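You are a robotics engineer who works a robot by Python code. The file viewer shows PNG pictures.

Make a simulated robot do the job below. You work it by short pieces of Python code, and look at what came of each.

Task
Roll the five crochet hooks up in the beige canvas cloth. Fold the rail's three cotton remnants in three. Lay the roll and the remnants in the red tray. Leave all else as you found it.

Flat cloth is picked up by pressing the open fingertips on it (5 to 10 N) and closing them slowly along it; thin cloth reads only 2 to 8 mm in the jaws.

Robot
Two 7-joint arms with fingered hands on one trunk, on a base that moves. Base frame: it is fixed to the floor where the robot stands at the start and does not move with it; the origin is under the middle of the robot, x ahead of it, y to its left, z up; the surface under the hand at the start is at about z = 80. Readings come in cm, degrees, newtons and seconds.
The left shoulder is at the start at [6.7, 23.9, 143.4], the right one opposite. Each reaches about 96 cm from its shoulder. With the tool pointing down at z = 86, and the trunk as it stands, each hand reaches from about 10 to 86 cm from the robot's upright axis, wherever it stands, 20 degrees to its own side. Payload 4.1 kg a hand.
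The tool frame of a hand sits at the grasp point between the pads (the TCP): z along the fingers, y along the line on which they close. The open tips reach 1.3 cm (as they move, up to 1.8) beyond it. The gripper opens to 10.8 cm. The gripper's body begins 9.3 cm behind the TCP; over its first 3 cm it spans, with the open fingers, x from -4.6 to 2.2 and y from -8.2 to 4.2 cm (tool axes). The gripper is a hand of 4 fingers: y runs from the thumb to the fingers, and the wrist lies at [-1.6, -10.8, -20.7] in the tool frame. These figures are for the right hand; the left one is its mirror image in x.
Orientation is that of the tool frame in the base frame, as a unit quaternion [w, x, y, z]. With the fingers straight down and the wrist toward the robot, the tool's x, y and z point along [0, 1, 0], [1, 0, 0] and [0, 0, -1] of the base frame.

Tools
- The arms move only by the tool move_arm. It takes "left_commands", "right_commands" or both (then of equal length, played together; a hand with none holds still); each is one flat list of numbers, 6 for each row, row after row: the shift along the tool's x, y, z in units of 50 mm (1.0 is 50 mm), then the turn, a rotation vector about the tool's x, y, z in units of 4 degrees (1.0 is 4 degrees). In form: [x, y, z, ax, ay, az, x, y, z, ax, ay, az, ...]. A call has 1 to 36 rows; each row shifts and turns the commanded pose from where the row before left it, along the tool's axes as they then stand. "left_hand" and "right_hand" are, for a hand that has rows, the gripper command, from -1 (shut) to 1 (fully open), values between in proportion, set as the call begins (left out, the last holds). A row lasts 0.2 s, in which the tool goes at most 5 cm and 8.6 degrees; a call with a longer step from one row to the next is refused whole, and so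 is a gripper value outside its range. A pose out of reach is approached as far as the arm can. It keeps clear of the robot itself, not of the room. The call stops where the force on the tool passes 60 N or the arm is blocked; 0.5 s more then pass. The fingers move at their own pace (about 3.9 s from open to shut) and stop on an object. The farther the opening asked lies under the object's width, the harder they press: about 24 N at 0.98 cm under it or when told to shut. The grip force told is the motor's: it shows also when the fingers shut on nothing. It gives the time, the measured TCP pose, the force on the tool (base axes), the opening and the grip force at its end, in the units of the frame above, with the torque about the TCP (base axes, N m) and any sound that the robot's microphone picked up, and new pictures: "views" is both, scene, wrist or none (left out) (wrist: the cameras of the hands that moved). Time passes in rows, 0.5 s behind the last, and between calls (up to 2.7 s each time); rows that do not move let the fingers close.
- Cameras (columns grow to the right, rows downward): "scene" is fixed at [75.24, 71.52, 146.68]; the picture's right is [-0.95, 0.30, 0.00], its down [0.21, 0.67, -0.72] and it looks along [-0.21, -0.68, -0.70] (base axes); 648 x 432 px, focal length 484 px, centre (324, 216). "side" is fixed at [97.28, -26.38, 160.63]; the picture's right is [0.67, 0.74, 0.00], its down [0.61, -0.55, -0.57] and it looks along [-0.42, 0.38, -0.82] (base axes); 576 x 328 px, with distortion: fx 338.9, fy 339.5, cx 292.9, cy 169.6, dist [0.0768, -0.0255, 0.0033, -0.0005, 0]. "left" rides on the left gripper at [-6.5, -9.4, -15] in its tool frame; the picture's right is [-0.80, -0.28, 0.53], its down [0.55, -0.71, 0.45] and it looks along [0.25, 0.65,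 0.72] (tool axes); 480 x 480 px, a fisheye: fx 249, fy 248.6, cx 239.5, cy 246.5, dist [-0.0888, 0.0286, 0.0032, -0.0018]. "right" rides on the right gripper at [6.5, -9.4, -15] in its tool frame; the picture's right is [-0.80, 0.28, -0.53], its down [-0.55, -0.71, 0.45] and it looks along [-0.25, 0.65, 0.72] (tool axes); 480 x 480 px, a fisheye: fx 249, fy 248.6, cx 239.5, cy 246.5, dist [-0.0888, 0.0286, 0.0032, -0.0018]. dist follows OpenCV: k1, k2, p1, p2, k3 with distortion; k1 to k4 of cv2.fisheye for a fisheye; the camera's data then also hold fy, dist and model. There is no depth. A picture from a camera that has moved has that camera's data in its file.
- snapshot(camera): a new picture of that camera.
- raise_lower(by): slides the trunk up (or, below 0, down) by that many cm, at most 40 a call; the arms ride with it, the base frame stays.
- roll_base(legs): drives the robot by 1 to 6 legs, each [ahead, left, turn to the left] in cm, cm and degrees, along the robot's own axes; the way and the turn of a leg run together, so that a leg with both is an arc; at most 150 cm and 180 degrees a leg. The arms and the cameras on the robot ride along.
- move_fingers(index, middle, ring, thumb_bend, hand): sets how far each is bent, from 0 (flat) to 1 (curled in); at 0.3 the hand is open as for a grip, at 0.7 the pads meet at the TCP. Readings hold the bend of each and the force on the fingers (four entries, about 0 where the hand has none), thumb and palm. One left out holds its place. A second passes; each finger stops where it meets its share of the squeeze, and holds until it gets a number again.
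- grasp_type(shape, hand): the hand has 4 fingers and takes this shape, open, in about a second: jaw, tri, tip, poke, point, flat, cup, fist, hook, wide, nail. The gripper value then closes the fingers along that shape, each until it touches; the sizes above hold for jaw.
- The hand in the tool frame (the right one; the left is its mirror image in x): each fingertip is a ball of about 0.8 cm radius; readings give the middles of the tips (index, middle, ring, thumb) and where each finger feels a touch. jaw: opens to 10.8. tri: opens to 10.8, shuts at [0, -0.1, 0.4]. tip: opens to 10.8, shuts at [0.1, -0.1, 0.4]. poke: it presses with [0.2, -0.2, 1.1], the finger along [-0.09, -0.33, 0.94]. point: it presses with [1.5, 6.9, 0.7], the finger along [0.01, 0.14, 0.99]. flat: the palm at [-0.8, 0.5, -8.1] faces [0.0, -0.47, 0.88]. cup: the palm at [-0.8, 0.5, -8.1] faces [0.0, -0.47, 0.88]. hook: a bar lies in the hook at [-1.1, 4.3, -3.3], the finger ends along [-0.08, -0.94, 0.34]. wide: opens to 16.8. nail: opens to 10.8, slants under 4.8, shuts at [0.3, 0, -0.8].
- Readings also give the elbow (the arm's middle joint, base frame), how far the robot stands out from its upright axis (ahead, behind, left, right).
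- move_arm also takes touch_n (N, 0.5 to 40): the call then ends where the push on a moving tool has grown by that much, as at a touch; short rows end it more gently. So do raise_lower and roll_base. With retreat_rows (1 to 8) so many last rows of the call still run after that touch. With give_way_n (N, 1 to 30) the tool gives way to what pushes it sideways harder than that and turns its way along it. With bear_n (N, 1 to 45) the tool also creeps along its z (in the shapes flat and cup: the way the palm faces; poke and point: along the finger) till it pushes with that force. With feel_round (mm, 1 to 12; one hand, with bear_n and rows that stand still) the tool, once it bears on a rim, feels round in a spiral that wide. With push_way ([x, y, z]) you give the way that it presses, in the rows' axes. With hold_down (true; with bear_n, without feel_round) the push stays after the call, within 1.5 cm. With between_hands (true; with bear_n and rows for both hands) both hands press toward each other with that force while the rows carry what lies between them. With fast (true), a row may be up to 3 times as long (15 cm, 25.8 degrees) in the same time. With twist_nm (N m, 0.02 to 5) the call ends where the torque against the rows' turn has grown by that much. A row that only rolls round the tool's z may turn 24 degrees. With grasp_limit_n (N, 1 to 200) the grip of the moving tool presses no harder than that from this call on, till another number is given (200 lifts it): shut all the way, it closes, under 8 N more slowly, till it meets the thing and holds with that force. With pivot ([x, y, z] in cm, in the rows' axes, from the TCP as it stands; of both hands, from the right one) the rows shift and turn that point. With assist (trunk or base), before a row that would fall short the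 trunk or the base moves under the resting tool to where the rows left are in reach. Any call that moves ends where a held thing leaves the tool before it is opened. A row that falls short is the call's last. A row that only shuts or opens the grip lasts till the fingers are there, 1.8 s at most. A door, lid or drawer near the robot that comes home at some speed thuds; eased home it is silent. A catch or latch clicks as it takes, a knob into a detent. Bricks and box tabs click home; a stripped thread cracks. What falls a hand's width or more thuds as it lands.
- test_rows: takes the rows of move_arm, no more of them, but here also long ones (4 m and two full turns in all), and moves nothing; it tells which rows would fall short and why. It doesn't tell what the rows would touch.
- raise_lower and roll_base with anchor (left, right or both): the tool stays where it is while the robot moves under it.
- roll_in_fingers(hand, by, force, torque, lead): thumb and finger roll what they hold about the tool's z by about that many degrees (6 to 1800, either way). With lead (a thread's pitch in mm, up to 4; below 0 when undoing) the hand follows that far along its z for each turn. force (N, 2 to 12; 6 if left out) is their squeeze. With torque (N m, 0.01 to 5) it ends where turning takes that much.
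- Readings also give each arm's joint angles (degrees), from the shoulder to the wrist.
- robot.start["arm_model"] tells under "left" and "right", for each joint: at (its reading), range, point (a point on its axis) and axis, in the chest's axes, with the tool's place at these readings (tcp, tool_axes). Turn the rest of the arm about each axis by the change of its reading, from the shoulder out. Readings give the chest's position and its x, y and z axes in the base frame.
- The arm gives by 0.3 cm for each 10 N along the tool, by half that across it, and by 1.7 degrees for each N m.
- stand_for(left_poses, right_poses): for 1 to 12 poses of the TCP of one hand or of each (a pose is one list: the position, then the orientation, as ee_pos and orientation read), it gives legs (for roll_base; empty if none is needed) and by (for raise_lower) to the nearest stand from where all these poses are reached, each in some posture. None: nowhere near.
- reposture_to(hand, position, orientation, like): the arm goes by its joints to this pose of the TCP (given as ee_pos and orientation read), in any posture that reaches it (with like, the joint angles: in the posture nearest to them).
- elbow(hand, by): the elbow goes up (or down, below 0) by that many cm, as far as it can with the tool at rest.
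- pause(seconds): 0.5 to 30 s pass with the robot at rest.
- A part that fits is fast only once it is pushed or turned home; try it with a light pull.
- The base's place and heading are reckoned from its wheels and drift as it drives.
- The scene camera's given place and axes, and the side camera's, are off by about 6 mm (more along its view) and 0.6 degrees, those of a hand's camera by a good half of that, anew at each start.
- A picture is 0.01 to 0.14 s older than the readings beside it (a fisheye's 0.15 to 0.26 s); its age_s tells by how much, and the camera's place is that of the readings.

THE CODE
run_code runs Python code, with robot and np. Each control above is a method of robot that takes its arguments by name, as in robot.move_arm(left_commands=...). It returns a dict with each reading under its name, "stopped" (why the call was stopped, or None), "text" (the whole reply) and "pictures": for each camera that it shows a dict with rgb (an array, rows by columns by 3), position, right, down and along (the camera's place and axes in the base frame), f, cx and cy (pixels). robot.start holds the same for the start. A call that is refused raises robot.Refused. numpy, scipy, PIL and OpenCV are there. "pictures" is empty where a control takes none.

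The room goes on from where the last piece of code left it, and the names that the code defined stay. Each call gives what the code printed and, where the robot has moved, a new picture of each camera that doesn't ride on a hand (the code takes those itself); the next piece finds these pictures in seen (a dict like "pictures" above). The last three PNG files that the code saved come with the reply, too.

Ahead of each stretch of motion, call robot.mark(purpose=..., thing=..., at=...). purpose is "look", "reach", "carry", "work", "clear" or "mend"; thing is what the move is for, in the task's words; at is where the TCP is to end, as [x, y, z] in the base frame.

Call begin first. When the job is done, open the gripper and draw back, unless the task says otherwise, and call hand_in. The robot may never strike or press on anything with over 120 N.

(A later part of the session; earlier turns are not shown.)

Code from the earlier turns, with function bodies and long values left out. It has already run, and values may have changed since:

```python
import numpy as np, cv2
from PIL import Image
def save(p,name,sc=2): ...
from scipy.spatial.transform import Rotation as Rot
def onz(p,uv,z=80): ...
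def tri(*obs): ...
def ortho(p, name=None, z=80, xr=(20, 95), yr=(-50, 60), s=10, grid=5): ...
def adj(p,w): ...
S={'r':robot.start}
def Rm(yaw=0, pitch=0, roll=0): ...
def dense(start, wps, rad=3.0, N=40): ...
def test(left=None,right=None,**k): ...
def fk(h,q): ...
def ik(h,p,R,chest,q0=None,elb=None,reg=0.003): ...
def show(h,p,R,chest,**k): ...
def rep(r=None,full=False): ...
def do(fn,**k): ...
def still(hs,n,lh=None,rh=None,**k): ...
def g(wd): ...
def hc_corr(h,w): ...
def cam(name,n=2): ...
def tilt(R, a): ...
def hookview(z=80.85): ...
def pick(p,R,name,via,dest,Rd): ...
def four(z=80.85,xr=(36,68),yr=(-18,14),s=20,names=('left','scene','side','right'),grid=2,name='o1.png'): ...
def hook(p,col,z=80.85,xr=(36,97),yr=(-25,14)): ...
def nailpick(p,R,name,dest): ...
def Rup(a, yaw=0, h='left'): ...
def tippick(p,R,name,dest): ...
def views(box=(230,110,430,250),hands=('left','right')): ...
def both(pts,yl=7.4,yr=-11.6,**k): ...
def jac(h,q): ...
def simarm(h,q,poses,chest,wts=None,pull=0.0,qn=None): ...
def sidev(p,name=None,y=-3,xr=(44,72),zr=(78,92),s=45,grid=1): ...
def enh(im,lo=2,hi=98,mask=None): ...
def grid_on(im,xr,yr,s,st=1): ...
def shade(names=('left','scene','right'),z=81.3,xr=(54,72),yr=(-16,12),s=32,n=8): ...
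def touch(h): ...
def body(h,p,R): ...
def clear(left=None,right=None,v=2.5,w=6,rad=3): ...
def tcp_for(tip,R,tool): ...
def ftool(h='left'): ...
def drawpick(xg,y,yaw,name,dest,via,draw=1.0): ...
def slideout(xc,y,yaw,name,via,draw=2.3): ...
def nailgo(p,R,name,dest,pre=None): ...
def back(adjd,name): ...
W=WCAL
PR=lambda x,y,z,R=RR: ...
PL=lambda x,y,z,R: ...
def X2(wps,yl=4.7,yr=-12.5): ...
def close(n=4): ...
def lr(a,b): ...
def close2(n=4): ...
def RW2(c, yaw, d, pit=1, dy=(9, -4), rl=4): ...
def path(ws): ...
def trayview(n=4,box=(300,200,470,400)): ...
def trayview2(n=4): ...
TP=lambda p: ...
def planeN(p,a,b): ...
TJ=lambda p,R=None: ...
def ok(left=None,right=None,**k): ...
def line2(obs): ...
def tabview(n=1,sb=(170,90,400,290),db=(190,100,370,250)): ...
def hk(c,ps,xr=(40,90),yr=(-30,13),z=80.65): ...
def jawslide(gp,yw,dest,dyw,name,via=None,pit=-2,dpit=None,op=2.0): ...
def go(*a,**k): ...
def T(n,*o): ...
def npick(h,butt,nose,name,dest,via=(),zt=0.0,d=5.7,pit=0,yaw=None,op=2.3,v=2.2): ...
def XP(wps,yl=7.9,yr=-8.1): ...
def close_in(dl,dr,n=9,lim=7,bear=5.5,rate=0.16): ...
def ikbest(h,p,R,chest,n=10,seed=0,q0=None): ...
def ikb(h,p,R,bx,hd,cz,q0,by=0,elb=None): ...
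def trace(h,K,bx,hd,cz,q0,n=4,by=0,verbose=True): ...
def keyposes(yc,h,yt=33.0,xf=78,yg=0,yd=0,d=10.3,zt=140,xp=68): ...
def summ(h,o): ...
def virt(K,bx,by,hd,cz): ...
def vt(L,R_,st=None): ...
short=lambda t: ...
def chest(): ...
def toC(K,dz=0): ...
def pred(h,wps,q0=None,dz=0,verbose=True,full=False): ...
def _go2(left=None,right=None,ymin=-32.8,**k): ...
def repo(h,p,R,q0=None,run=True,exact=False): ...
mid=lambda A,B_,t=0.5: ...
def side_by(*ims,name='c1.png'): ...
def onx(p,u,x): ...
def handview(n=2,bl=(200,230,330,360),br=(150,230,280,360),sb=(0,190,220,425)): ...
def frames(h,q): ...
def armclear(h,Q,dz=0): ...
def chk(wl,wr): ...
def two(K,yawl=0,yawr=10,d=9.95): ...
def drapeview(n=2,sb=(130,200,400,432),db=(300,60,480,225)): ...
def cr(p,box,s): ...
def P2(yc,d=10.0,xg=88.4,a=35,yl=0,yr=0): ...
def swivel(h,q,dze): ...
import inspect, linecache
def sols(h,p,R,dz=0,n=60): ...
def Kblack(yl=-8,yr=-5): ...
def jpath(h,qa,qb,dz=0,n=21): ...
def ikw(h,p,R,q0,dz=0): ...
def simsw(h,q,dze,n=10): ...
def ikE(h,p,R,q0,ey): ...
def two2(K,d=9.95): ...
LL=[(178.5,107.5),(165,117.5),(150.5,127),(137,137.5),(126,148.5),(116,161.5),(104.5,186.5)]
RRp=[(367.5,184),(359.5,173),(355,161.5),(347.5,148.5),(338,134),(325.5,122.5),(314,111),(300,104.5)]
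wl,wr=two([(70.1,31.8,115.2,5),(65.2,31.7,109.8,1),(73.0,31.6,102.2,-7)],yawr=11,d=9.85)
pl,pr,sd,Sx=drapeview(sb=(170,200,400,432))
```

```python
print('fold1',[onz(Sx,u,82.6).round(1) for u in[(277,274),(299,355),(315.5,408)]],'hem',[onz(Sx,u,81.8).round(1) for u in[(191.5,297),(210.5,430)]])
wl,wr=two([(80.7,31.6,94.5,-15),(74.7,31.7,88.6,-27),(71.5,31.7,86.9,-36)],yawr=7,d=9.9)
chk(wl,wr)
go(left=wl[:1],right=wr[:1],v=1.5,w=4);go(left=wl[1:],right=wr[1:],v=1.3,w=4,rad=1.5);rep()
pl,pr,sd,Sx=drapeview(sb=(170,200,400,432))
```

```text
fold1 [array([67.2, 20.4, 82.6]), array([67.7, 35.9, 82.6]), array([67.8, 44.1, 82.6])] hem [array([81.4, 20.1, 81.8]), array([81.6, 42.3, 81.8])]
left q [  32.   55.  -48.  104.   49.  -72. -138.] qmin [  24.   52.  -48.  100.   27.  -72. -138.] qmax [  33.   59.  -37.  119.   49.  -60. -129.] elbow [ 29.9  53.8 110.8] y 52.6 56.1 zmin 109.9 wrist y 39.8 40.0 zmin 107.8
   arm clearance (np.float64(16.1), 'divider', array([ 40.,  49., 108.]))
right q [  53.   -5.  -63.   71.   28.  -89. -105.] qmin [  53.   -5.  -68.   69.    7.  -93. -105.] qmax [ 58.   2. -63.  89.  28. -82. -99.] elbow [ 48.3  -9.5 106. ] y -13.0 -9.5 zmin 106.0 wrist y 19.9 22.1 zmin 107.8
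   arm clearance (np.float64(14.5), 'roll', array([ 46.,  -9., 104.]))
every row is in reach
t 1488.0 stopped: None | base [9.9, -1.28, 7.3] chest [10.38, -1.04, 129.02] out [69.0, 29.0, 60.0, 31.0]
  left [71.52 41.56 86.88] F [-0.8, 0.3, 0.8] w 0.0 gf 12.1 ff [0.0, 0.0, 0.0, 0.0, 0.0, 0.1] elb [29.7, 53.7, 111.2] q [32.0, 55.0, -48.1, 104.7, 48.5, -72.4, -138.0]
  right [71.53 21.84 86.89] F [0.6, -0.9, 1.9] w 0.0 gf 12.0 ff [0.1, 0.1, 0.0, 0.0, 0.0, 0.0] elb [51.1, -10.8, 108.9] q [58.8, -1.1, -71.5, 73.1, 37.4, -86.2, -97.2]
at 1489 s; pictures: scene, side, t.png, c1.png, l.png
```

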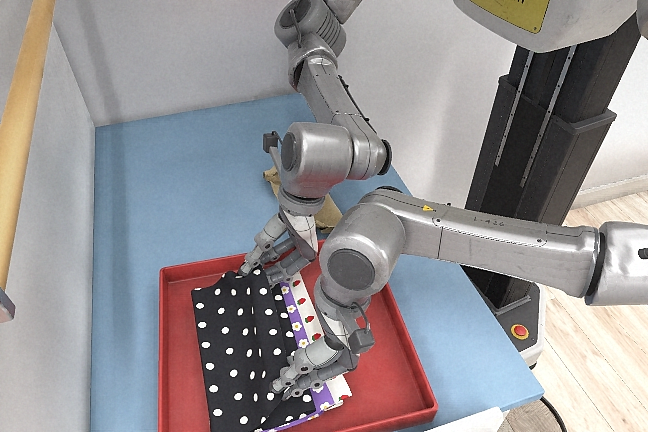

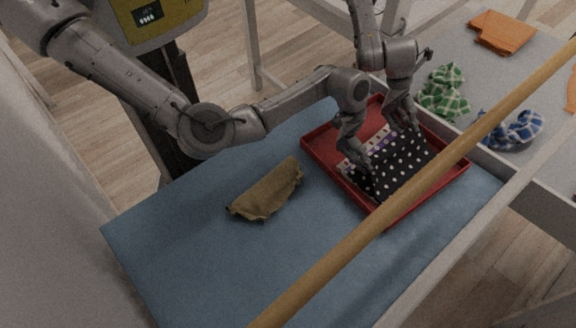

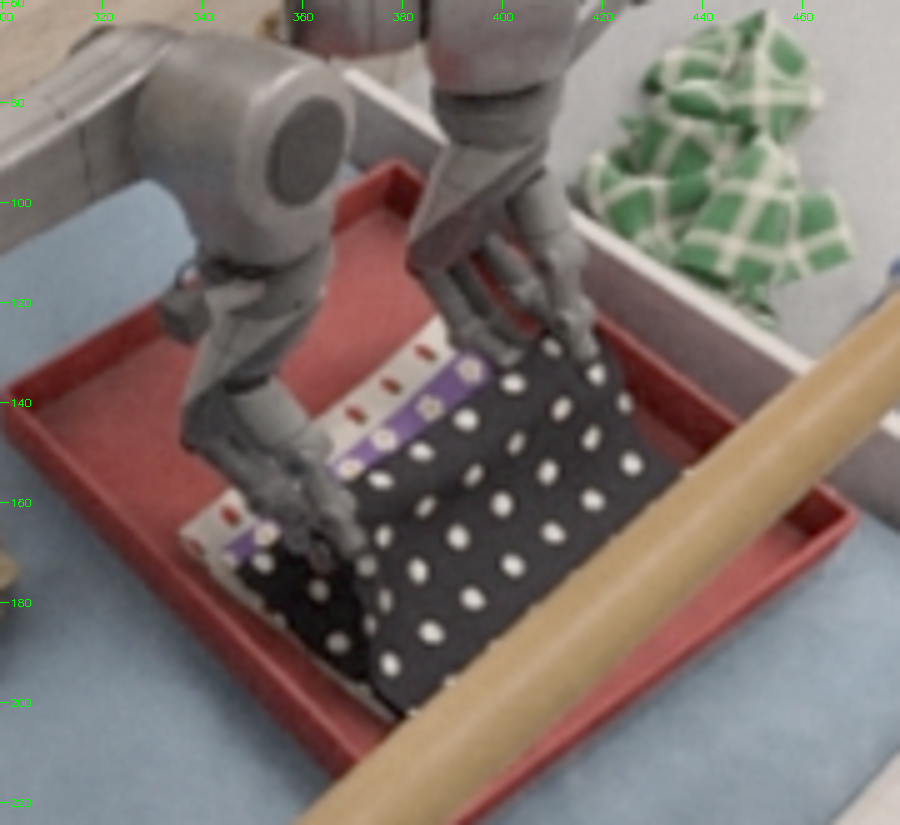

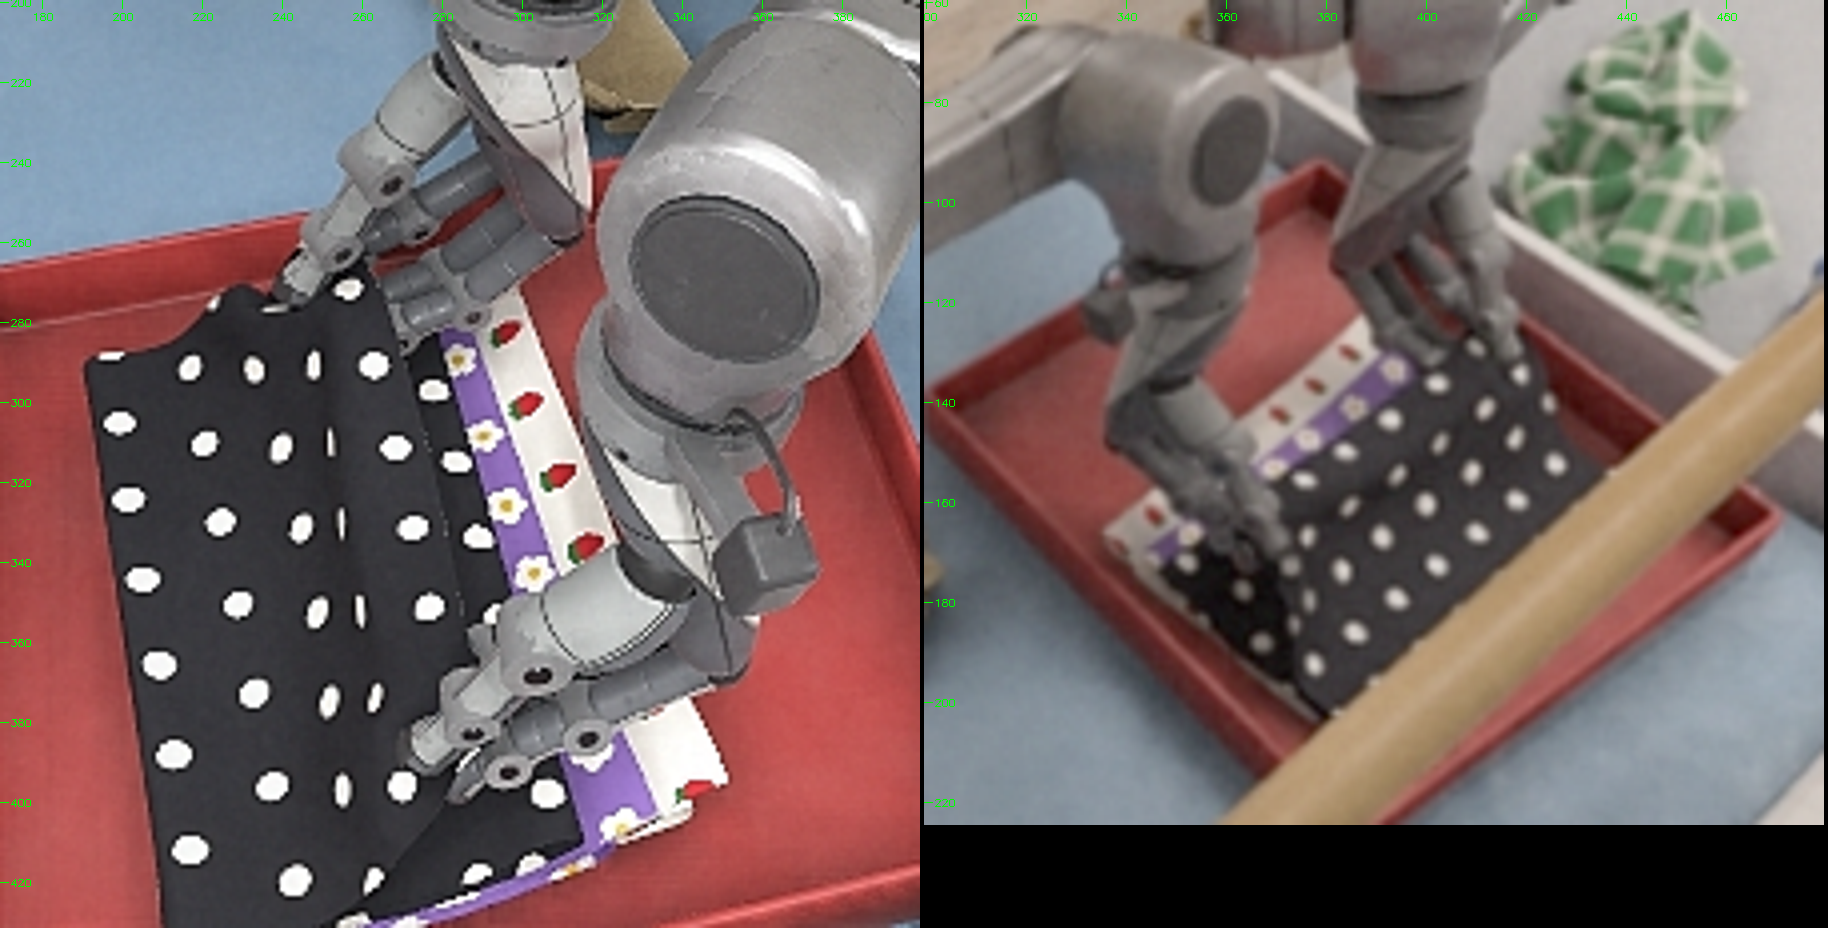

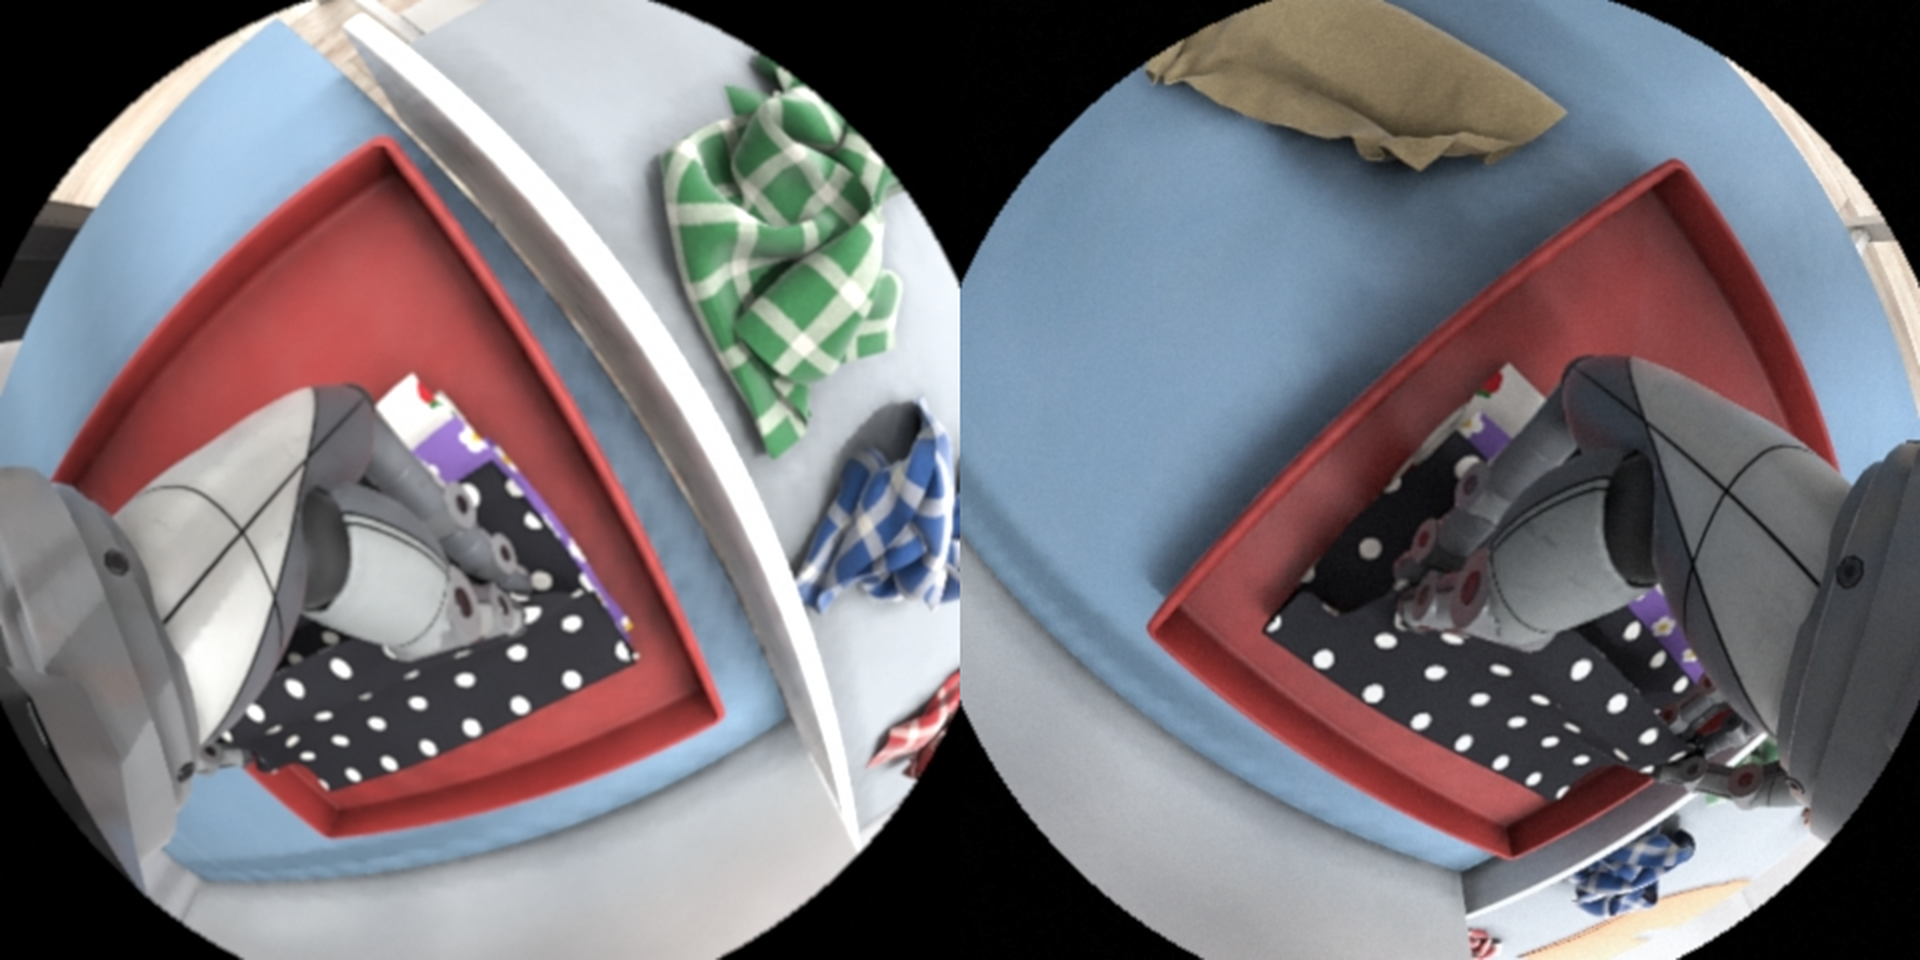

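```python
wl,wr=two([(70.4,31.75,86.7,-40)],yawr=6,d=9.9)
l2,r2=two([(70.0,31.75,86.75,-42)],yawr=6,d=9.9)
l3,r3=two([(66.6,31.8,86.6,-44),(63.5,31.8,88.5,-48)],yawr=6,d=9.9)
chk(wl+l2+l3,wr+r2+r3)
go(left=wl,right=wr,v=0.7,w=3)
robot.mark(purpose='clear',thing='black dotted cotton remnant',at=[63.5,41.7,88.5])
go(left=l2,right=r2,lh=g(2.5),rh=g(2.5),v=0.15,w=1,hold=2);rep()
go(left=l3,right=r3,v=1.3,w=4,rad=1);rep()
pl,pr,sd,Sx=drapeview(sb=(170,200,400,432))
```

```text
left q [  31.   62.  -47.  115.   60.  -83. -135.] qmin [  31.   55.  -48.  104.   51.  -83. -139.] qmax [  33.   62.  -47.  115.   60.  -74. -135.] elbow [ 27.7  56.5 113.9] y 54.0 56.5 zmin 111.3 wrist y 40.0 40.1 zmin 108.2
   arm clearance (np.float64(16.7), 'divider', array([ 61.,  40., 108.]))
right q [ 57.  -2. -66.  83.  46. -98. -94.] qmin [ 57.  -2. -70.  73.  39. -98. -98.] qmax [ 59.  -1. -66.  83.  46. -87. -94.] elbow [ 50.4 -10.4 107.9] y -10.4 -10.1 zmin 107.9 wrist y 22.4 22.9 zmin 108.2
   arm clearance (np.float64(15.7), 'roll', array([ 49., -10., 106.]))
every row is in reach
t 1494.3 stopped: None | base [9.9, -1.28, 7.3] chest [10.36, -1.02, 128.91] out [68.0, 29.0, 61.0, 31.0]
  left [69.98 41.6  86.75] F [2.0, 1.0, -0.4] w 2.4 gf 0.2 ff [0.0, 0.0, 0.1, 0.1, 0.0, 0.0] elb [30.3, 54.0, 112.0] q [33.8, 55.8, -48.6, 105.1, 54.0, -77.3, -138.5]
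  right [70.   21.82 86.78] F [2.1, 0.0, -0.6] w 2.55 gf 0.0 ff [0.1, 0.0, 0.1, 0.0, 0.1, 0.1] elb [51.6, -10.6, 109.6] q [60.1, -0.9, -70.0, 73.5, 44.6, -88.1, -97.3]
t 1496.1 stopped: None | base [9.9, -1.28, 7.3] chest [10.32, -1.02, 128.87] out [62.0, 29.0, 63.0, 31.0]
  left [63.53 41.69 88.51] F [1.4, 0.0, 0.6] w 2.4 gf 0.1 ff [0.0, 0.1, 0.0, 0.1, 0.0, 0.0] elb [27.4, 56.2, 113.9] q [30.7, 61.6, -46.3, 115.4, 59.8, -83.9, -134.6]
  right [63.5  21.87 88.4 ] F [1.6, -1.1, -1.1] w 2.55 gf 0.1 ff [0.1, 0.0, 0.0, 0.0, 0.0, 0.0] elb [51.9, -11.1, 109.8] q [60.4, 0.1, -70.8, 83.8, 51.1, -94.8, -89.6]
at 1496 s; pictures: scene, side, t.png, c1.png, l.png
```

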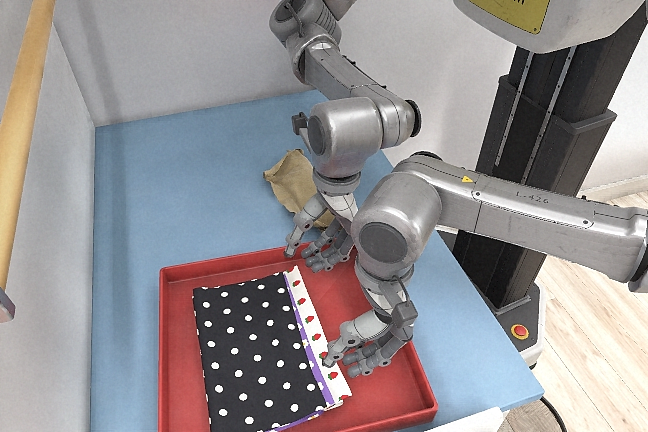

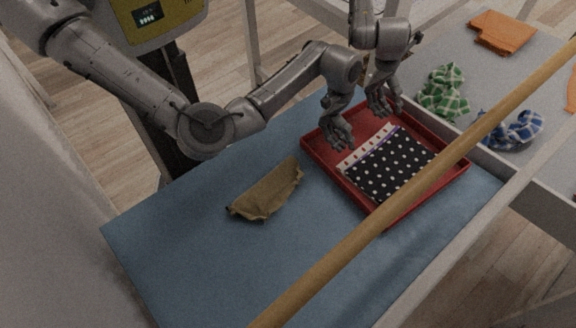

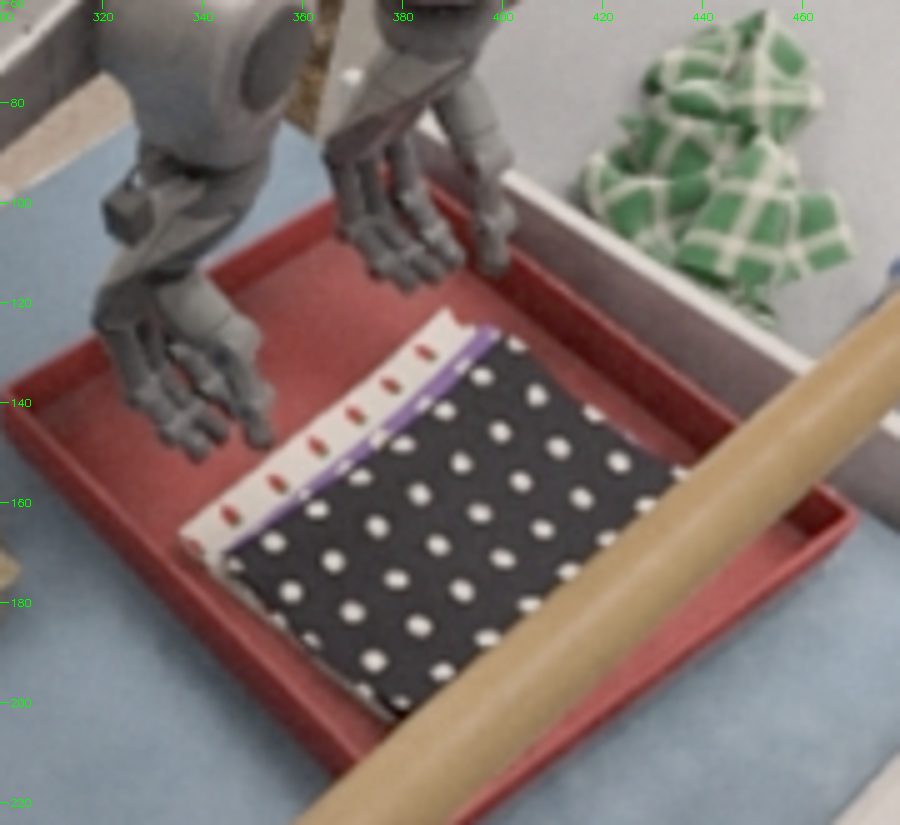

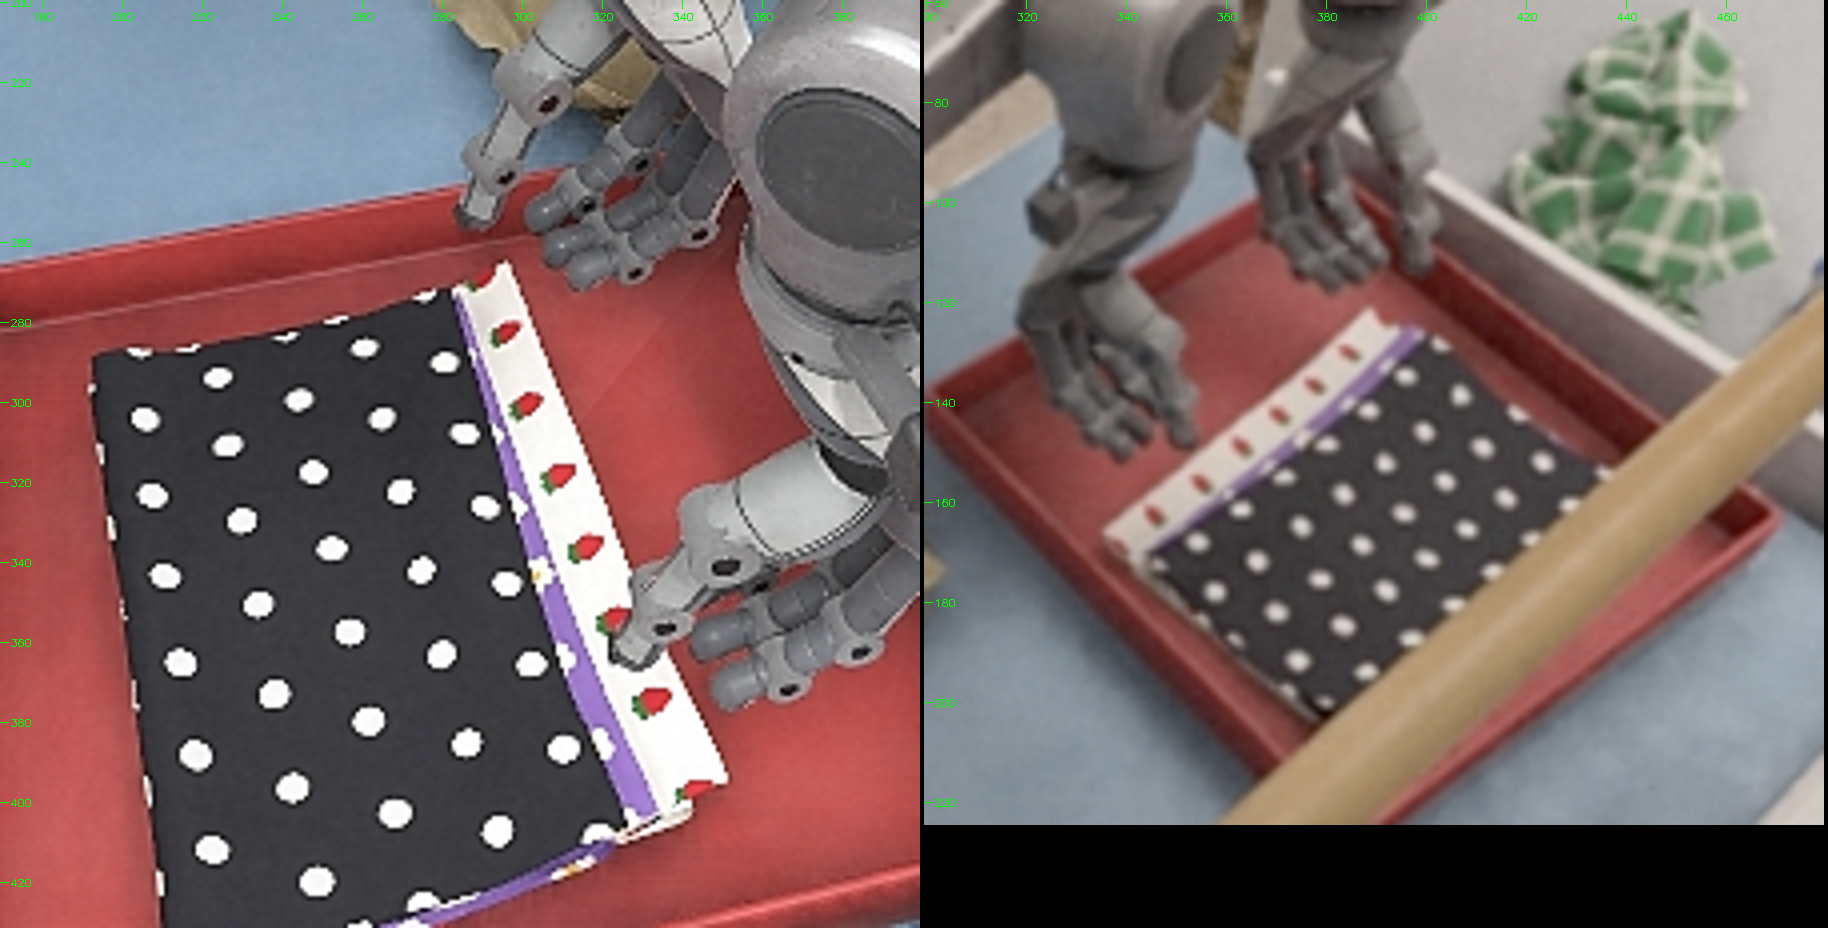

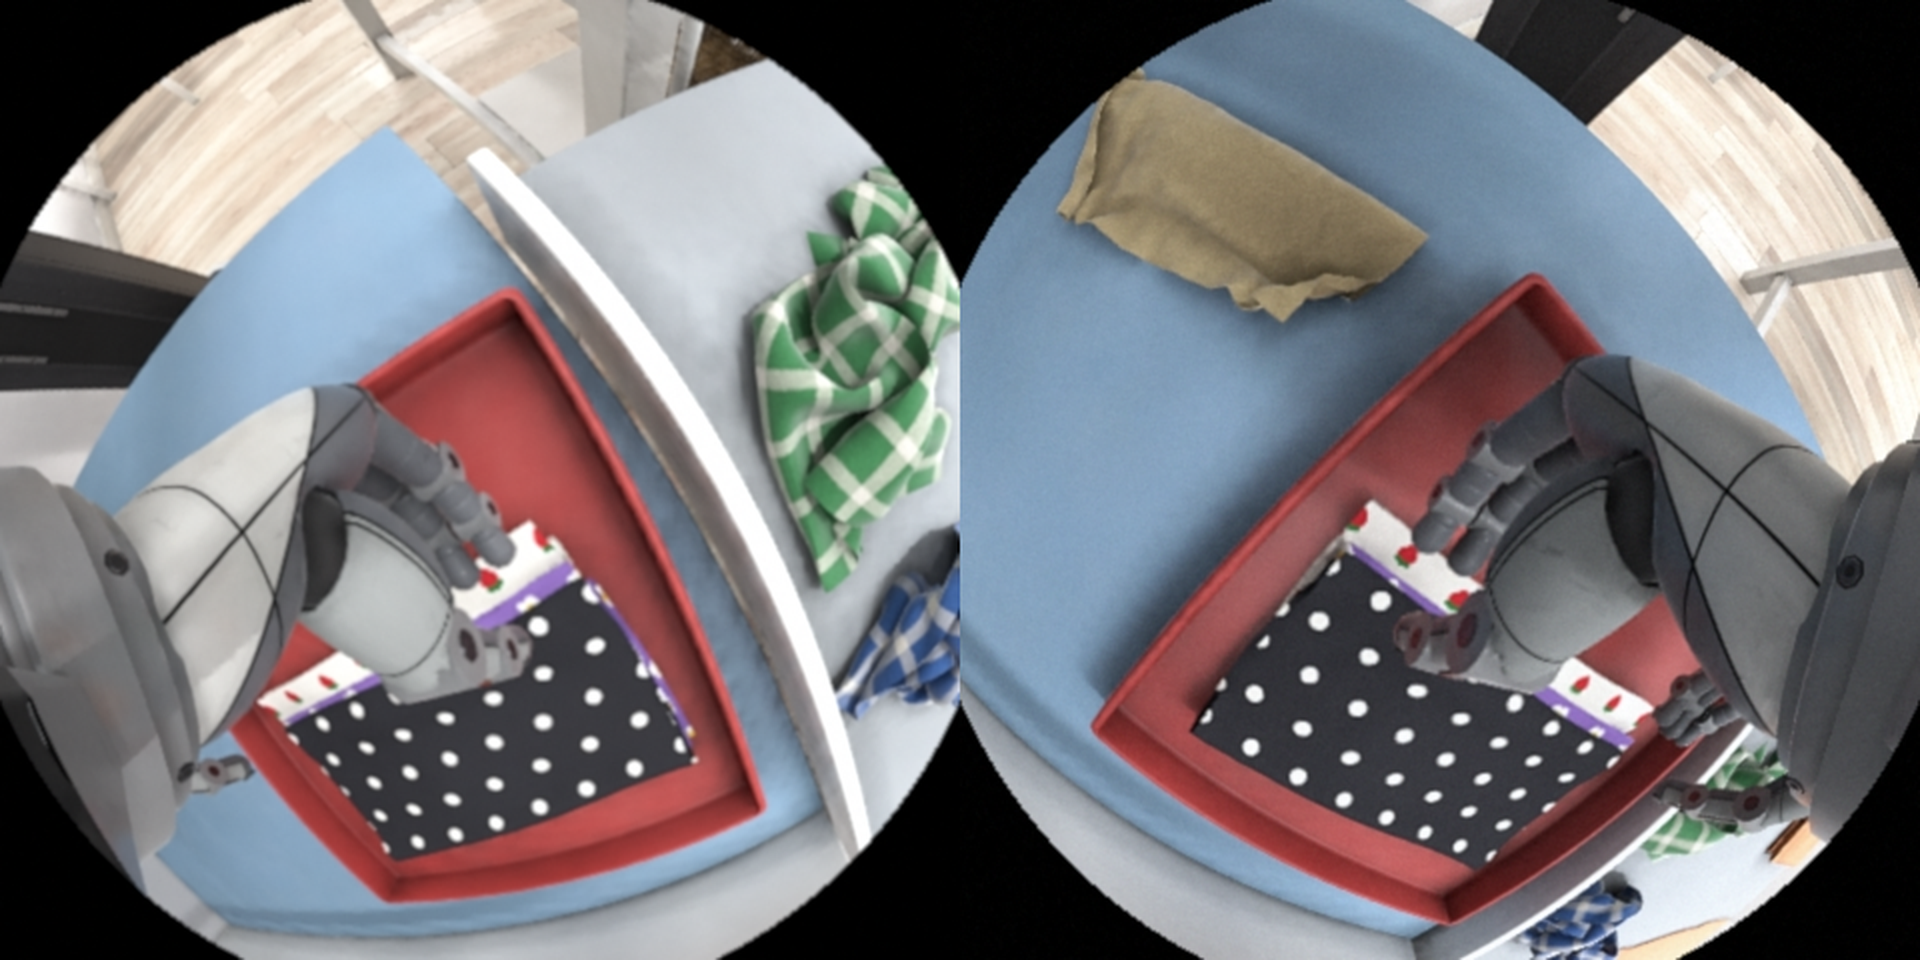

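```python
S0=adj(robot.start['pictures']['scene'],W[0]);D0=adj(robot.start['pictures']['side'],W[1])
Sx=cam('scene',3)
a=ortho(S0,None,z=83.7,xr=(42,92),yr=(-15,55),s=12);b=ortho(Sx,None,z=83.7,xr=(42,92),yr=(-15,55),s=12)
Image.fromarray(np.hstack([a,b])).save('d1.png')
```

```text
at 1496 s; pictures: d1.png
```

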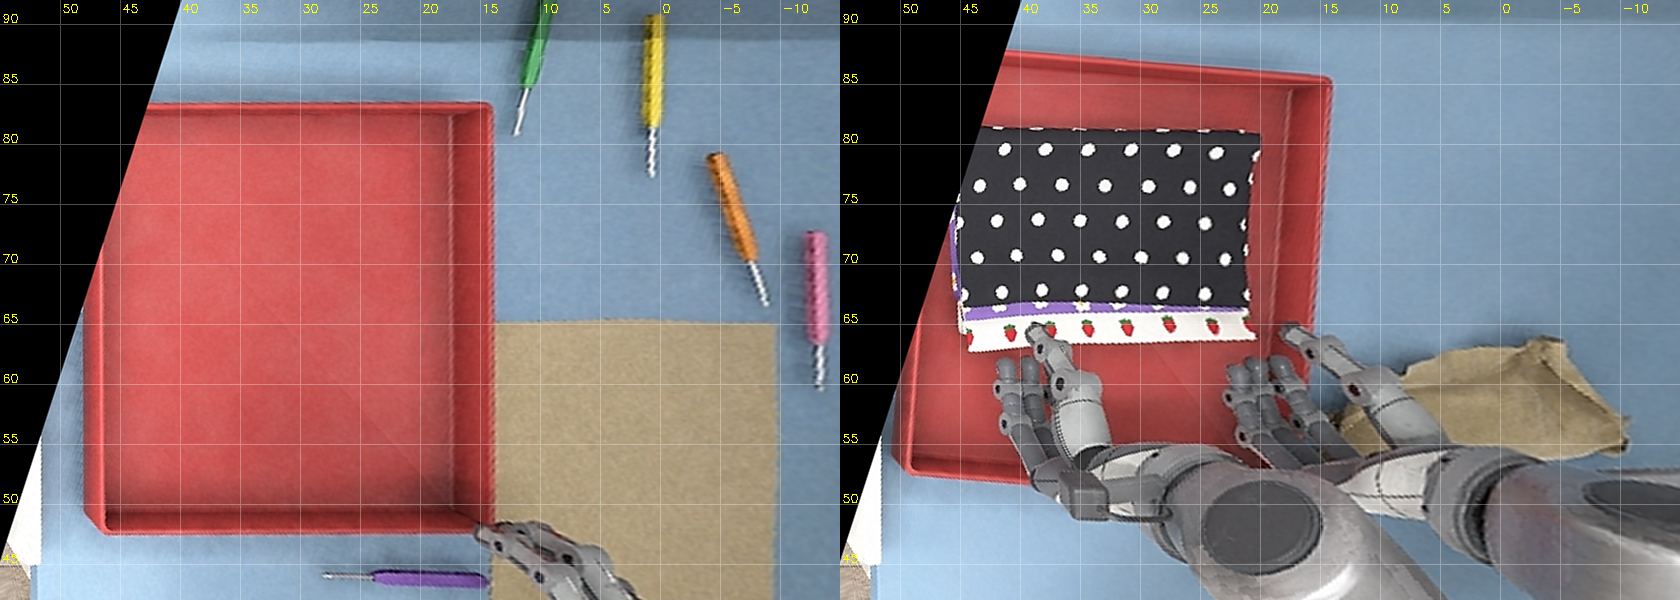

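```python
def Rz(d): return Rot.from_euler('z',d,degrees=True)
for sl in(1,-1):
    wl=[([60,40,93],Rup(-65,sl*35)),([55,36.5,93],Rup(-85,sl*105)),([51.5,33.3,88],Rm(-4.2,0,0))]
    pred('left',wl)
for sr in(1,-1):
    wr=[([61,17,93],Rup(-65,sr*35)),([58,5,93],Rup(-85,sr*105)),([56,-6,90],Rm(0,0,0))]
    pred('right',wr)
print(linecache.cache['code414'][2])
```

```text
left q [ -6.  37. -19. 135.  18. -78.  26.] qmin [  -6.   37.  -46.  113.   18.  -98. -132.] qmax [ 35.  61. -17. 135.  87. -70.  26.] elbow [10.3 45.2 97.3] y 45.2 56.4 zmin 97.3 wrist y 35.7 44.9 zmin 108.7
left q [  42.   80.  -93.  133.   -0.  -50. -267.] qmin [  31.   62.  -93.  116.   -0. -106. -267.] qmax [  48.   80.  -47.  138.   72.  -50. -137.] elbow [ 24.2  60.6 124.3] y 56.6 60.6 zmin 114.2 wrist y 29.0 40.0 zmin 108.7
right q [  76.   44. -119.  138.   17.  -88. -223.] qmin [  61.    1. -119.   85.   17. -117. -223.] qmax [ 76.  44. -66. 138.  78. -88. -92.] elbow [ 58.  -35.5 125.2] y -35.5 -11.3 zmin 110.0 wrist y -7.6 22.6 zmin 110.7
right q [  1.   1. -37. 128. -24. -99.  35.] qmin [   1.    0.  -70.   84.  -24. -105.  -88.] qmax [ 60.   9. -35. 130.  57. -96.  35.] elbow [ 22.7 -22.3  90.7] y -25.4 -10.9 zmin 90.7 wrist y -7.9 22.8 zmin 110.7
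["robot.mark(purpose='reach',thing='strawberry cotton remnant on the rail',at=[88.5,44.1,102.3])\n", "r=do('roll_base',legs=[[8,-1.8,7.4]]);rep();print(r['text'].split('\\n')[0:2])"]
at 1496 s; pictures: none, as the robot has not moved
```

```python
wl=[([60,41,93],Rup(-62,35)),([56,38,93],Rup(-85,105)),([51.6,33.3,88],Rm(-4.2,0,0))]
wr=[([61.5,15,93.5],Rup(-58,-35)),([58.5,4,94],Rup(-82,-105)),([56,-4,91],Rm(0,0,0))]
chk(wl,wr);clear(wl,wr,v=2.2,w=8,rad=5)
```

```text
left q [ -5.  36. -19. 135.  18. -78.  26.] qmin [  -5.   36.  -46.  113.   18.  -97. -132.] qmax [ 34.  61. -16. 135.  87. -70.  26.] elbow [10.4 45.1 97.2] y 45.1 56.5 zmin 97.2 wrist y 35.7 46.2 zmin 108.7
   arm clearance (np.float64(18.3), 'divider', array([ 27.,  45., 105.]))
right q [   3.    1.  -40.  127.  -25. -102.   38.] qmin [   3.    0.  -70.   84.  -25. -108.  -88.] qmax [ 60.   9. -34. 129.  54. -96.  38.] elbow [ 24.4 -21.7  90.8] y -24.8 -11.0 zmin 90.8 wrist y -6.6 22.8 zmin 111.5
   arm clearance (np.float64(6.0), 'table', array([ 31., -24.,  92.]))
every row is in reach
clear [ 7.2  7.7  8.5  9.6 10.8 11.4 12.3 13.  13.7 14.6 15.8 16.9 18.2 19.6
 21.  22.4 23.8 25.1 26.4 27.7 27.9 25.6 23.4 21.4 20.4]
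at 1496 s; pictures: scene, side
```

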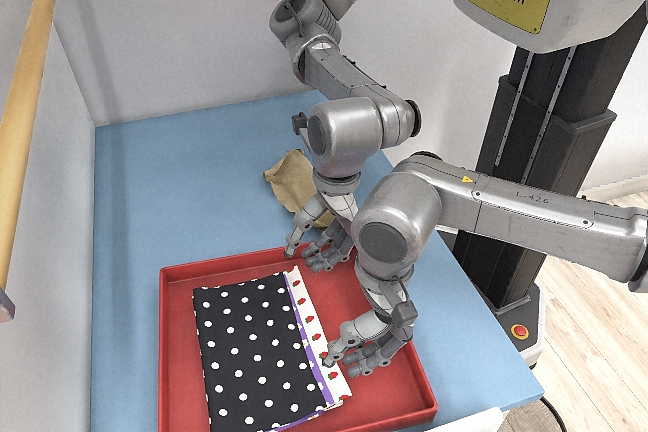

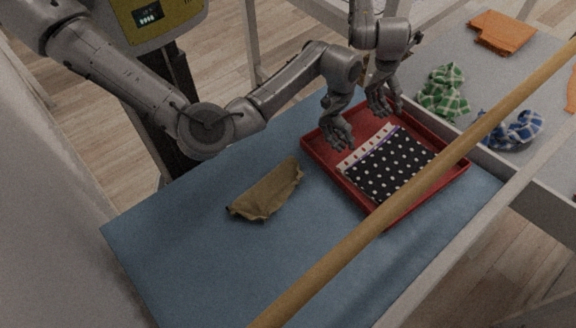

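```python
robot.mark(purpose='mend',thing='red tray, back to where it stood',at=[51.5,33.3,82.6])
go(left=wl[:2],right=wr[:2],lh=g(3.6),v=2.2,w=8,rad=5,ymin=-27);rep()
Q,E,Wr=pred('right',wr[2:],full=True)
go(left=wl[2:],right=wr[2:],v=2.2,w=8,ymin=-29.5);rep(full=True)
pl=cam('left',3);pr=cam('right',3);Sx=cam('scene',3);sd=cam('side',5)
save(np.hstack([pl['rgb'],pr['rgb']]),'l.png',2)
a=ortho(pl,None,z=83.7,xr=(44,62),yr=(14,52),s=22,grid=2);b=ortho(Sx,None,z=83.7,xr=(44,62),yr=(14,52),s=22,grid=2)
Image.fromarray(np.vstack([a,b])).save('d1.png')
```

```text
t 1499.8 stopped: None | base [9.9, -1.28, 7.3] chest [10.3, -1.15, 128.94] out [57.0, 29.0, 64.0, 44.0]
  left [56.02 38.08 93.09] F [0.8, 3.0, -1.0] w 3.32 gf 0.0 ff [0.0, 0.1, 0.0, 0.0, 0.0, 0.0] elb [22.1, 56.5, 111.2] q [18.1, 59.8, -18.6, 116.4, 87.3, -79.4, -43.8]
  right [58.56  3.98 94.07] F [2.2, 1.1, -0.9] w 2.53 gf 0.0 ff [0.0, 0.0, 0.0, 0.1, 0.1, 0.0] elb [47.1, -33.9, 102.8] q [36.7, 27.9, -48.7, 124.9, 47.2, -87.3, 10.4]
right q [  15.   18.  -53.  130.  -12. -108.   62.] qmin [  15.   18.  -53.  126.  -12. -108.   12.] qmax [ 36.  28. -49. 132.  45. -88.  62.] elbow [ 33.3 -31.4  93.6] y -34.6 -31.4 zmin 93.6 wrist y -6.7 -4.4 zmin 111.7
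Traceback (most recent call last):
  File "code493", line 4, in <module>
    go(left=wl[2:],right=wr[2:],v=2.2,w=8,ymin=-29.5);rep(full=True)
    ~~^^^^^^^^^^^^^^^^^^^^^^^^^^^^^^^^^^^^^^^^^^^^^^^
  File "code301", line 3, in go
    r=_go2(*a,**k)
  File "code415", line 15, in _go2
    if E[:,1].min()<ymin or Wr[:,1].min()<-34: raise RuntimeError('right arm too near the wall: elbow %.1f wrist %.1f'%(E[:,1].min(),Wr[:,1].min()))
                                               ^^^^^^^^^^^^^^^^^^^^^^^^^^^^^^^^^^^^^^^^^^^^^^^^^^^^^^^^^^^^^^^^^^^^^^^^^^^^^^^^^^^^^^^^^^^^^^^^^^^^^
RuntimeError: right arm too near the wall: elbow -34.6 wrist -6.7
at 1500 s; pictures: scene, side
```

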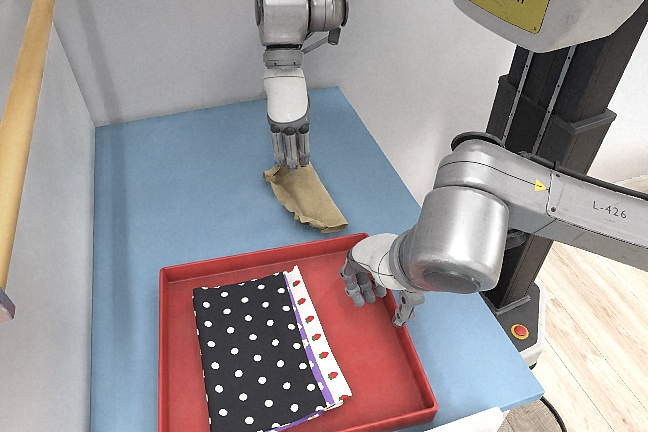

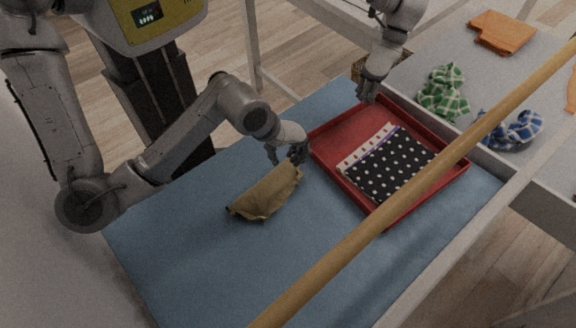

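```python
print(S['r']['text'].split('right_elbow')[1])
qc=np.array(S['r']['right_joint angles'])
o,E=simsw('right',qc,-11,n=6);print(E.round(1).tolist(),o[-1].round(0),armclear('right',o))
for dz in(0,8,14):
    for pit in(0,10):
        print('dz',dz,'pit',pit)
        Q,E,Wr=pred('right',[([57,-3,91],Rm(-20,pit,0)),([55.5,-10,86],Rm(0,pit,0)),([55.5,-10,81.5],Rm(0,pit,0))],q0=o[-1],dz=dz,full=True)
```

```text
: [47.1, -33.9, 102.8]
left joints allow a turn about the tool's z of: [170.0, -170.0]
right joints allow a turn about the tool's z of: [60.0, -210.0]
trunk travel left (down, up): [-79.7, 14.3]
robot x, y, heading: [9.9, -1.28, 7.3]
stands out: [57.0, 29.0, 64.0, 44.0]
chest position: [10.3, -1.15, 128.94]
chest axes: [[0.9917, 0.1282, -0.0035], [-0.1282, 0.9917, -0.0013], [0.0033, 0.0017, 1.0]]
stops so far: 4, the hardest at 81 N
[[47.1, -33.7, 102.9], [45.7, -32.2, 101.0], [44.0, -30.3, 99.2], [42.0, -27.8, 97.4], [39.4, -24.0, 95.5], [35.2, -17.0, 94.2], [35.1, -16.9, 94.2]] [  21.   -4.  -24.  121.   24. -113.  -21.] (np.float64(0.2), 'wall', array([ 49., -35., 105.]))
dz 0 pit 0
right q [-12.  -2. -29. 121. -25. -79.  28.] qmin [ -12.  -15.  -33.  120.  -41. -112.  -20.] qmax [ 20.  -2. -25. 125.  22. -79.  35.] elbow [ 14.7 -21.8  91. ] y -21.8 -12.3 zmin 90.9 wrist y -11.6 -2.7 zmin 102.2
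dz 0 pit 10
right q [-17.   1. -32. 120. -33. -65.  34.] qmin [ -17.  -15.  -37.  119.  -50. -112.  -20.] qmax [ 20.   1. -25. 126.  22. -65.  39.] elbow [ 11.3 -23.9  91.5] y -23.9 -12.9 zmin 91.3 wrist y -11.6 -1.9 zmin 100.0
dz 8 pit 0
right q [-14.  -2. -27. 109. -26. -65.  31.] qmin [ -14.  -16.  -32.  109.  -42. -112.  -20.] qmax [ 20.  -2. -25. 123.  22. -65.  40.] elbow [ 12.9 -22.1  99.3] y -22.1 -12.3 zmin 99.2 wrist y -11.6 -2.2 zmin 102.2
dz 8 pit 10
right q [-19.  -0. -29. 107. -36. -51.  39.] qmin [ -19.  -16.  -35.  107.  -52. -112.  -20.] qmax [ 20.  -0. -25. 124.  22. -51.  45.] elbow [  9.9 -23.2  99.9] y -23.2 -12.4 zmin 99.4 wrist y -11.6 -1.4 zmin 100.0
dz 14 pit 0
right q [-15.  -3. -25.  98. -28. -54.  34.] qmin [ -15.  -17.  -31.   98.  -44. -112.  -20.] qmax [ 20.  -3. -25. 122.  22. -54.  43.] elbow [ 12.8 -21.7 105.3] y -21.7 -12.0 zmin 105.3 wrist y -11.6 -1.9 zmin 102.2
dz 14 pit 10
right q [-19.  -3. -25.  95. -40. -40.  44.] qmin [ -19.  -18.  -33.   95.  -56. -112.  -20.] qmax [ 20.  -2. -25. 123.  22. -40.  50.] elbow [ 10.  -21.8 105.9] y -22.0 -11.4 zmin 105.2 wrist y -11.6 -1.1 zmin 100.0
at 1500 s; pictures: none, as the robot has not moved
```

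```python
r=do('elbow',hand='right',by=-7.5);rep()
wl=[([51.6,33.3,87.5],Rm(-4.2,0,0))];wr=[([57,-1,89.5],Rm(-10,6,0))]
chk(wl,wr)
l2=[([51.5,33.3,82.6],Rm(-4.2,0,0)),([47.9,31,82.6],Rm(0,0,0)),([48,31,88],Rm(0,0,0)),([55.5,10,88],Rm(0,0,0)),([55.5,10,81.5],Rm(0,0,0)),([55.5,10,92],Rm(0,0,0)),([47,41,90],Rm(0,-15,0)),([54,41,82.5],Rm(0,-15,0))]
r2=[wr[0]]*3+[([55.5,-10,88],Rm(0,0,0)),([55.5,-10,81.5],Rm(0,0,0)),([55.5,-10,92],Rm(0,0,0)),([47,21,90],Rm(0,-15,0)),([54,21,82.5],Rm(0,-15,0))]
for cz in(128.9,140): print(cz,short(vt(wl+l2,wr+r2,(9.9,-1.28,7.3,cz))))
```

```text
t 1501.0 stopped: None | base [9.9, -1.28, 7.3] chest [10.26, -1.11, 128.96] out [57.0, 29.0, 64.0, 34.0]
  left [55.99 38.09 93.09] F [0.2, 3.1, -1.7] w 3.32 gf 0.1 ff [0.1, 0.0, 0.0, 0.1, 0.0, 0.1] elb [22.1, 56.5, 111.2] q [18.1, 59.8, -18.7, 116.4, 87.2, -79.4, -43.8]
  right [58.54  4.   94.09] F [1.6, -0.4, -1.2] w 2.53 gf 0.0 ff [0.0, 0.0, 0.0, 0.0, 0.0, 0.0] elb [39.0, -23.7, 95.4] q [24.8, 7.6, -31.8, 122.4, 34.6, -106.1, -8.8]
left q [ -6.  36. -20. 134.  18. -77.  26.] qmin [ -6.  36. -20. 117.  18. -78. -41.] qmax [ 17.  60. -17. 134.  86. -69.  26.] elbow [10.1 45.1 97.4] y 45.1 56.6 zmin 97.4 wrist y 35.7 47.1 zmin 108.2
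   arm clearance (np.float64(18.3), 'divider', array([ 30.,  42., 106.]))
right q [  0.  -6. -43. 117. -40. -94.  47.] qmin [   0.   -6.  -43.  117.  -40. -106.   -7.] qmax [ 24.   7. -32. 127.  33. -94.  47.] elbow [ 21.7 -17.7  91.2] y -23.7 -17.7 zmin 91.1 wrist y -5.2 -0.3 zmin 109.0
   arm clearance (np.float64(6.1), 'table', array([ 32., -23.,  93.]))
every row is in reach
128.9 every row is in reach
140 every row is in reach
at 1501 s; pictures: scene, side
```

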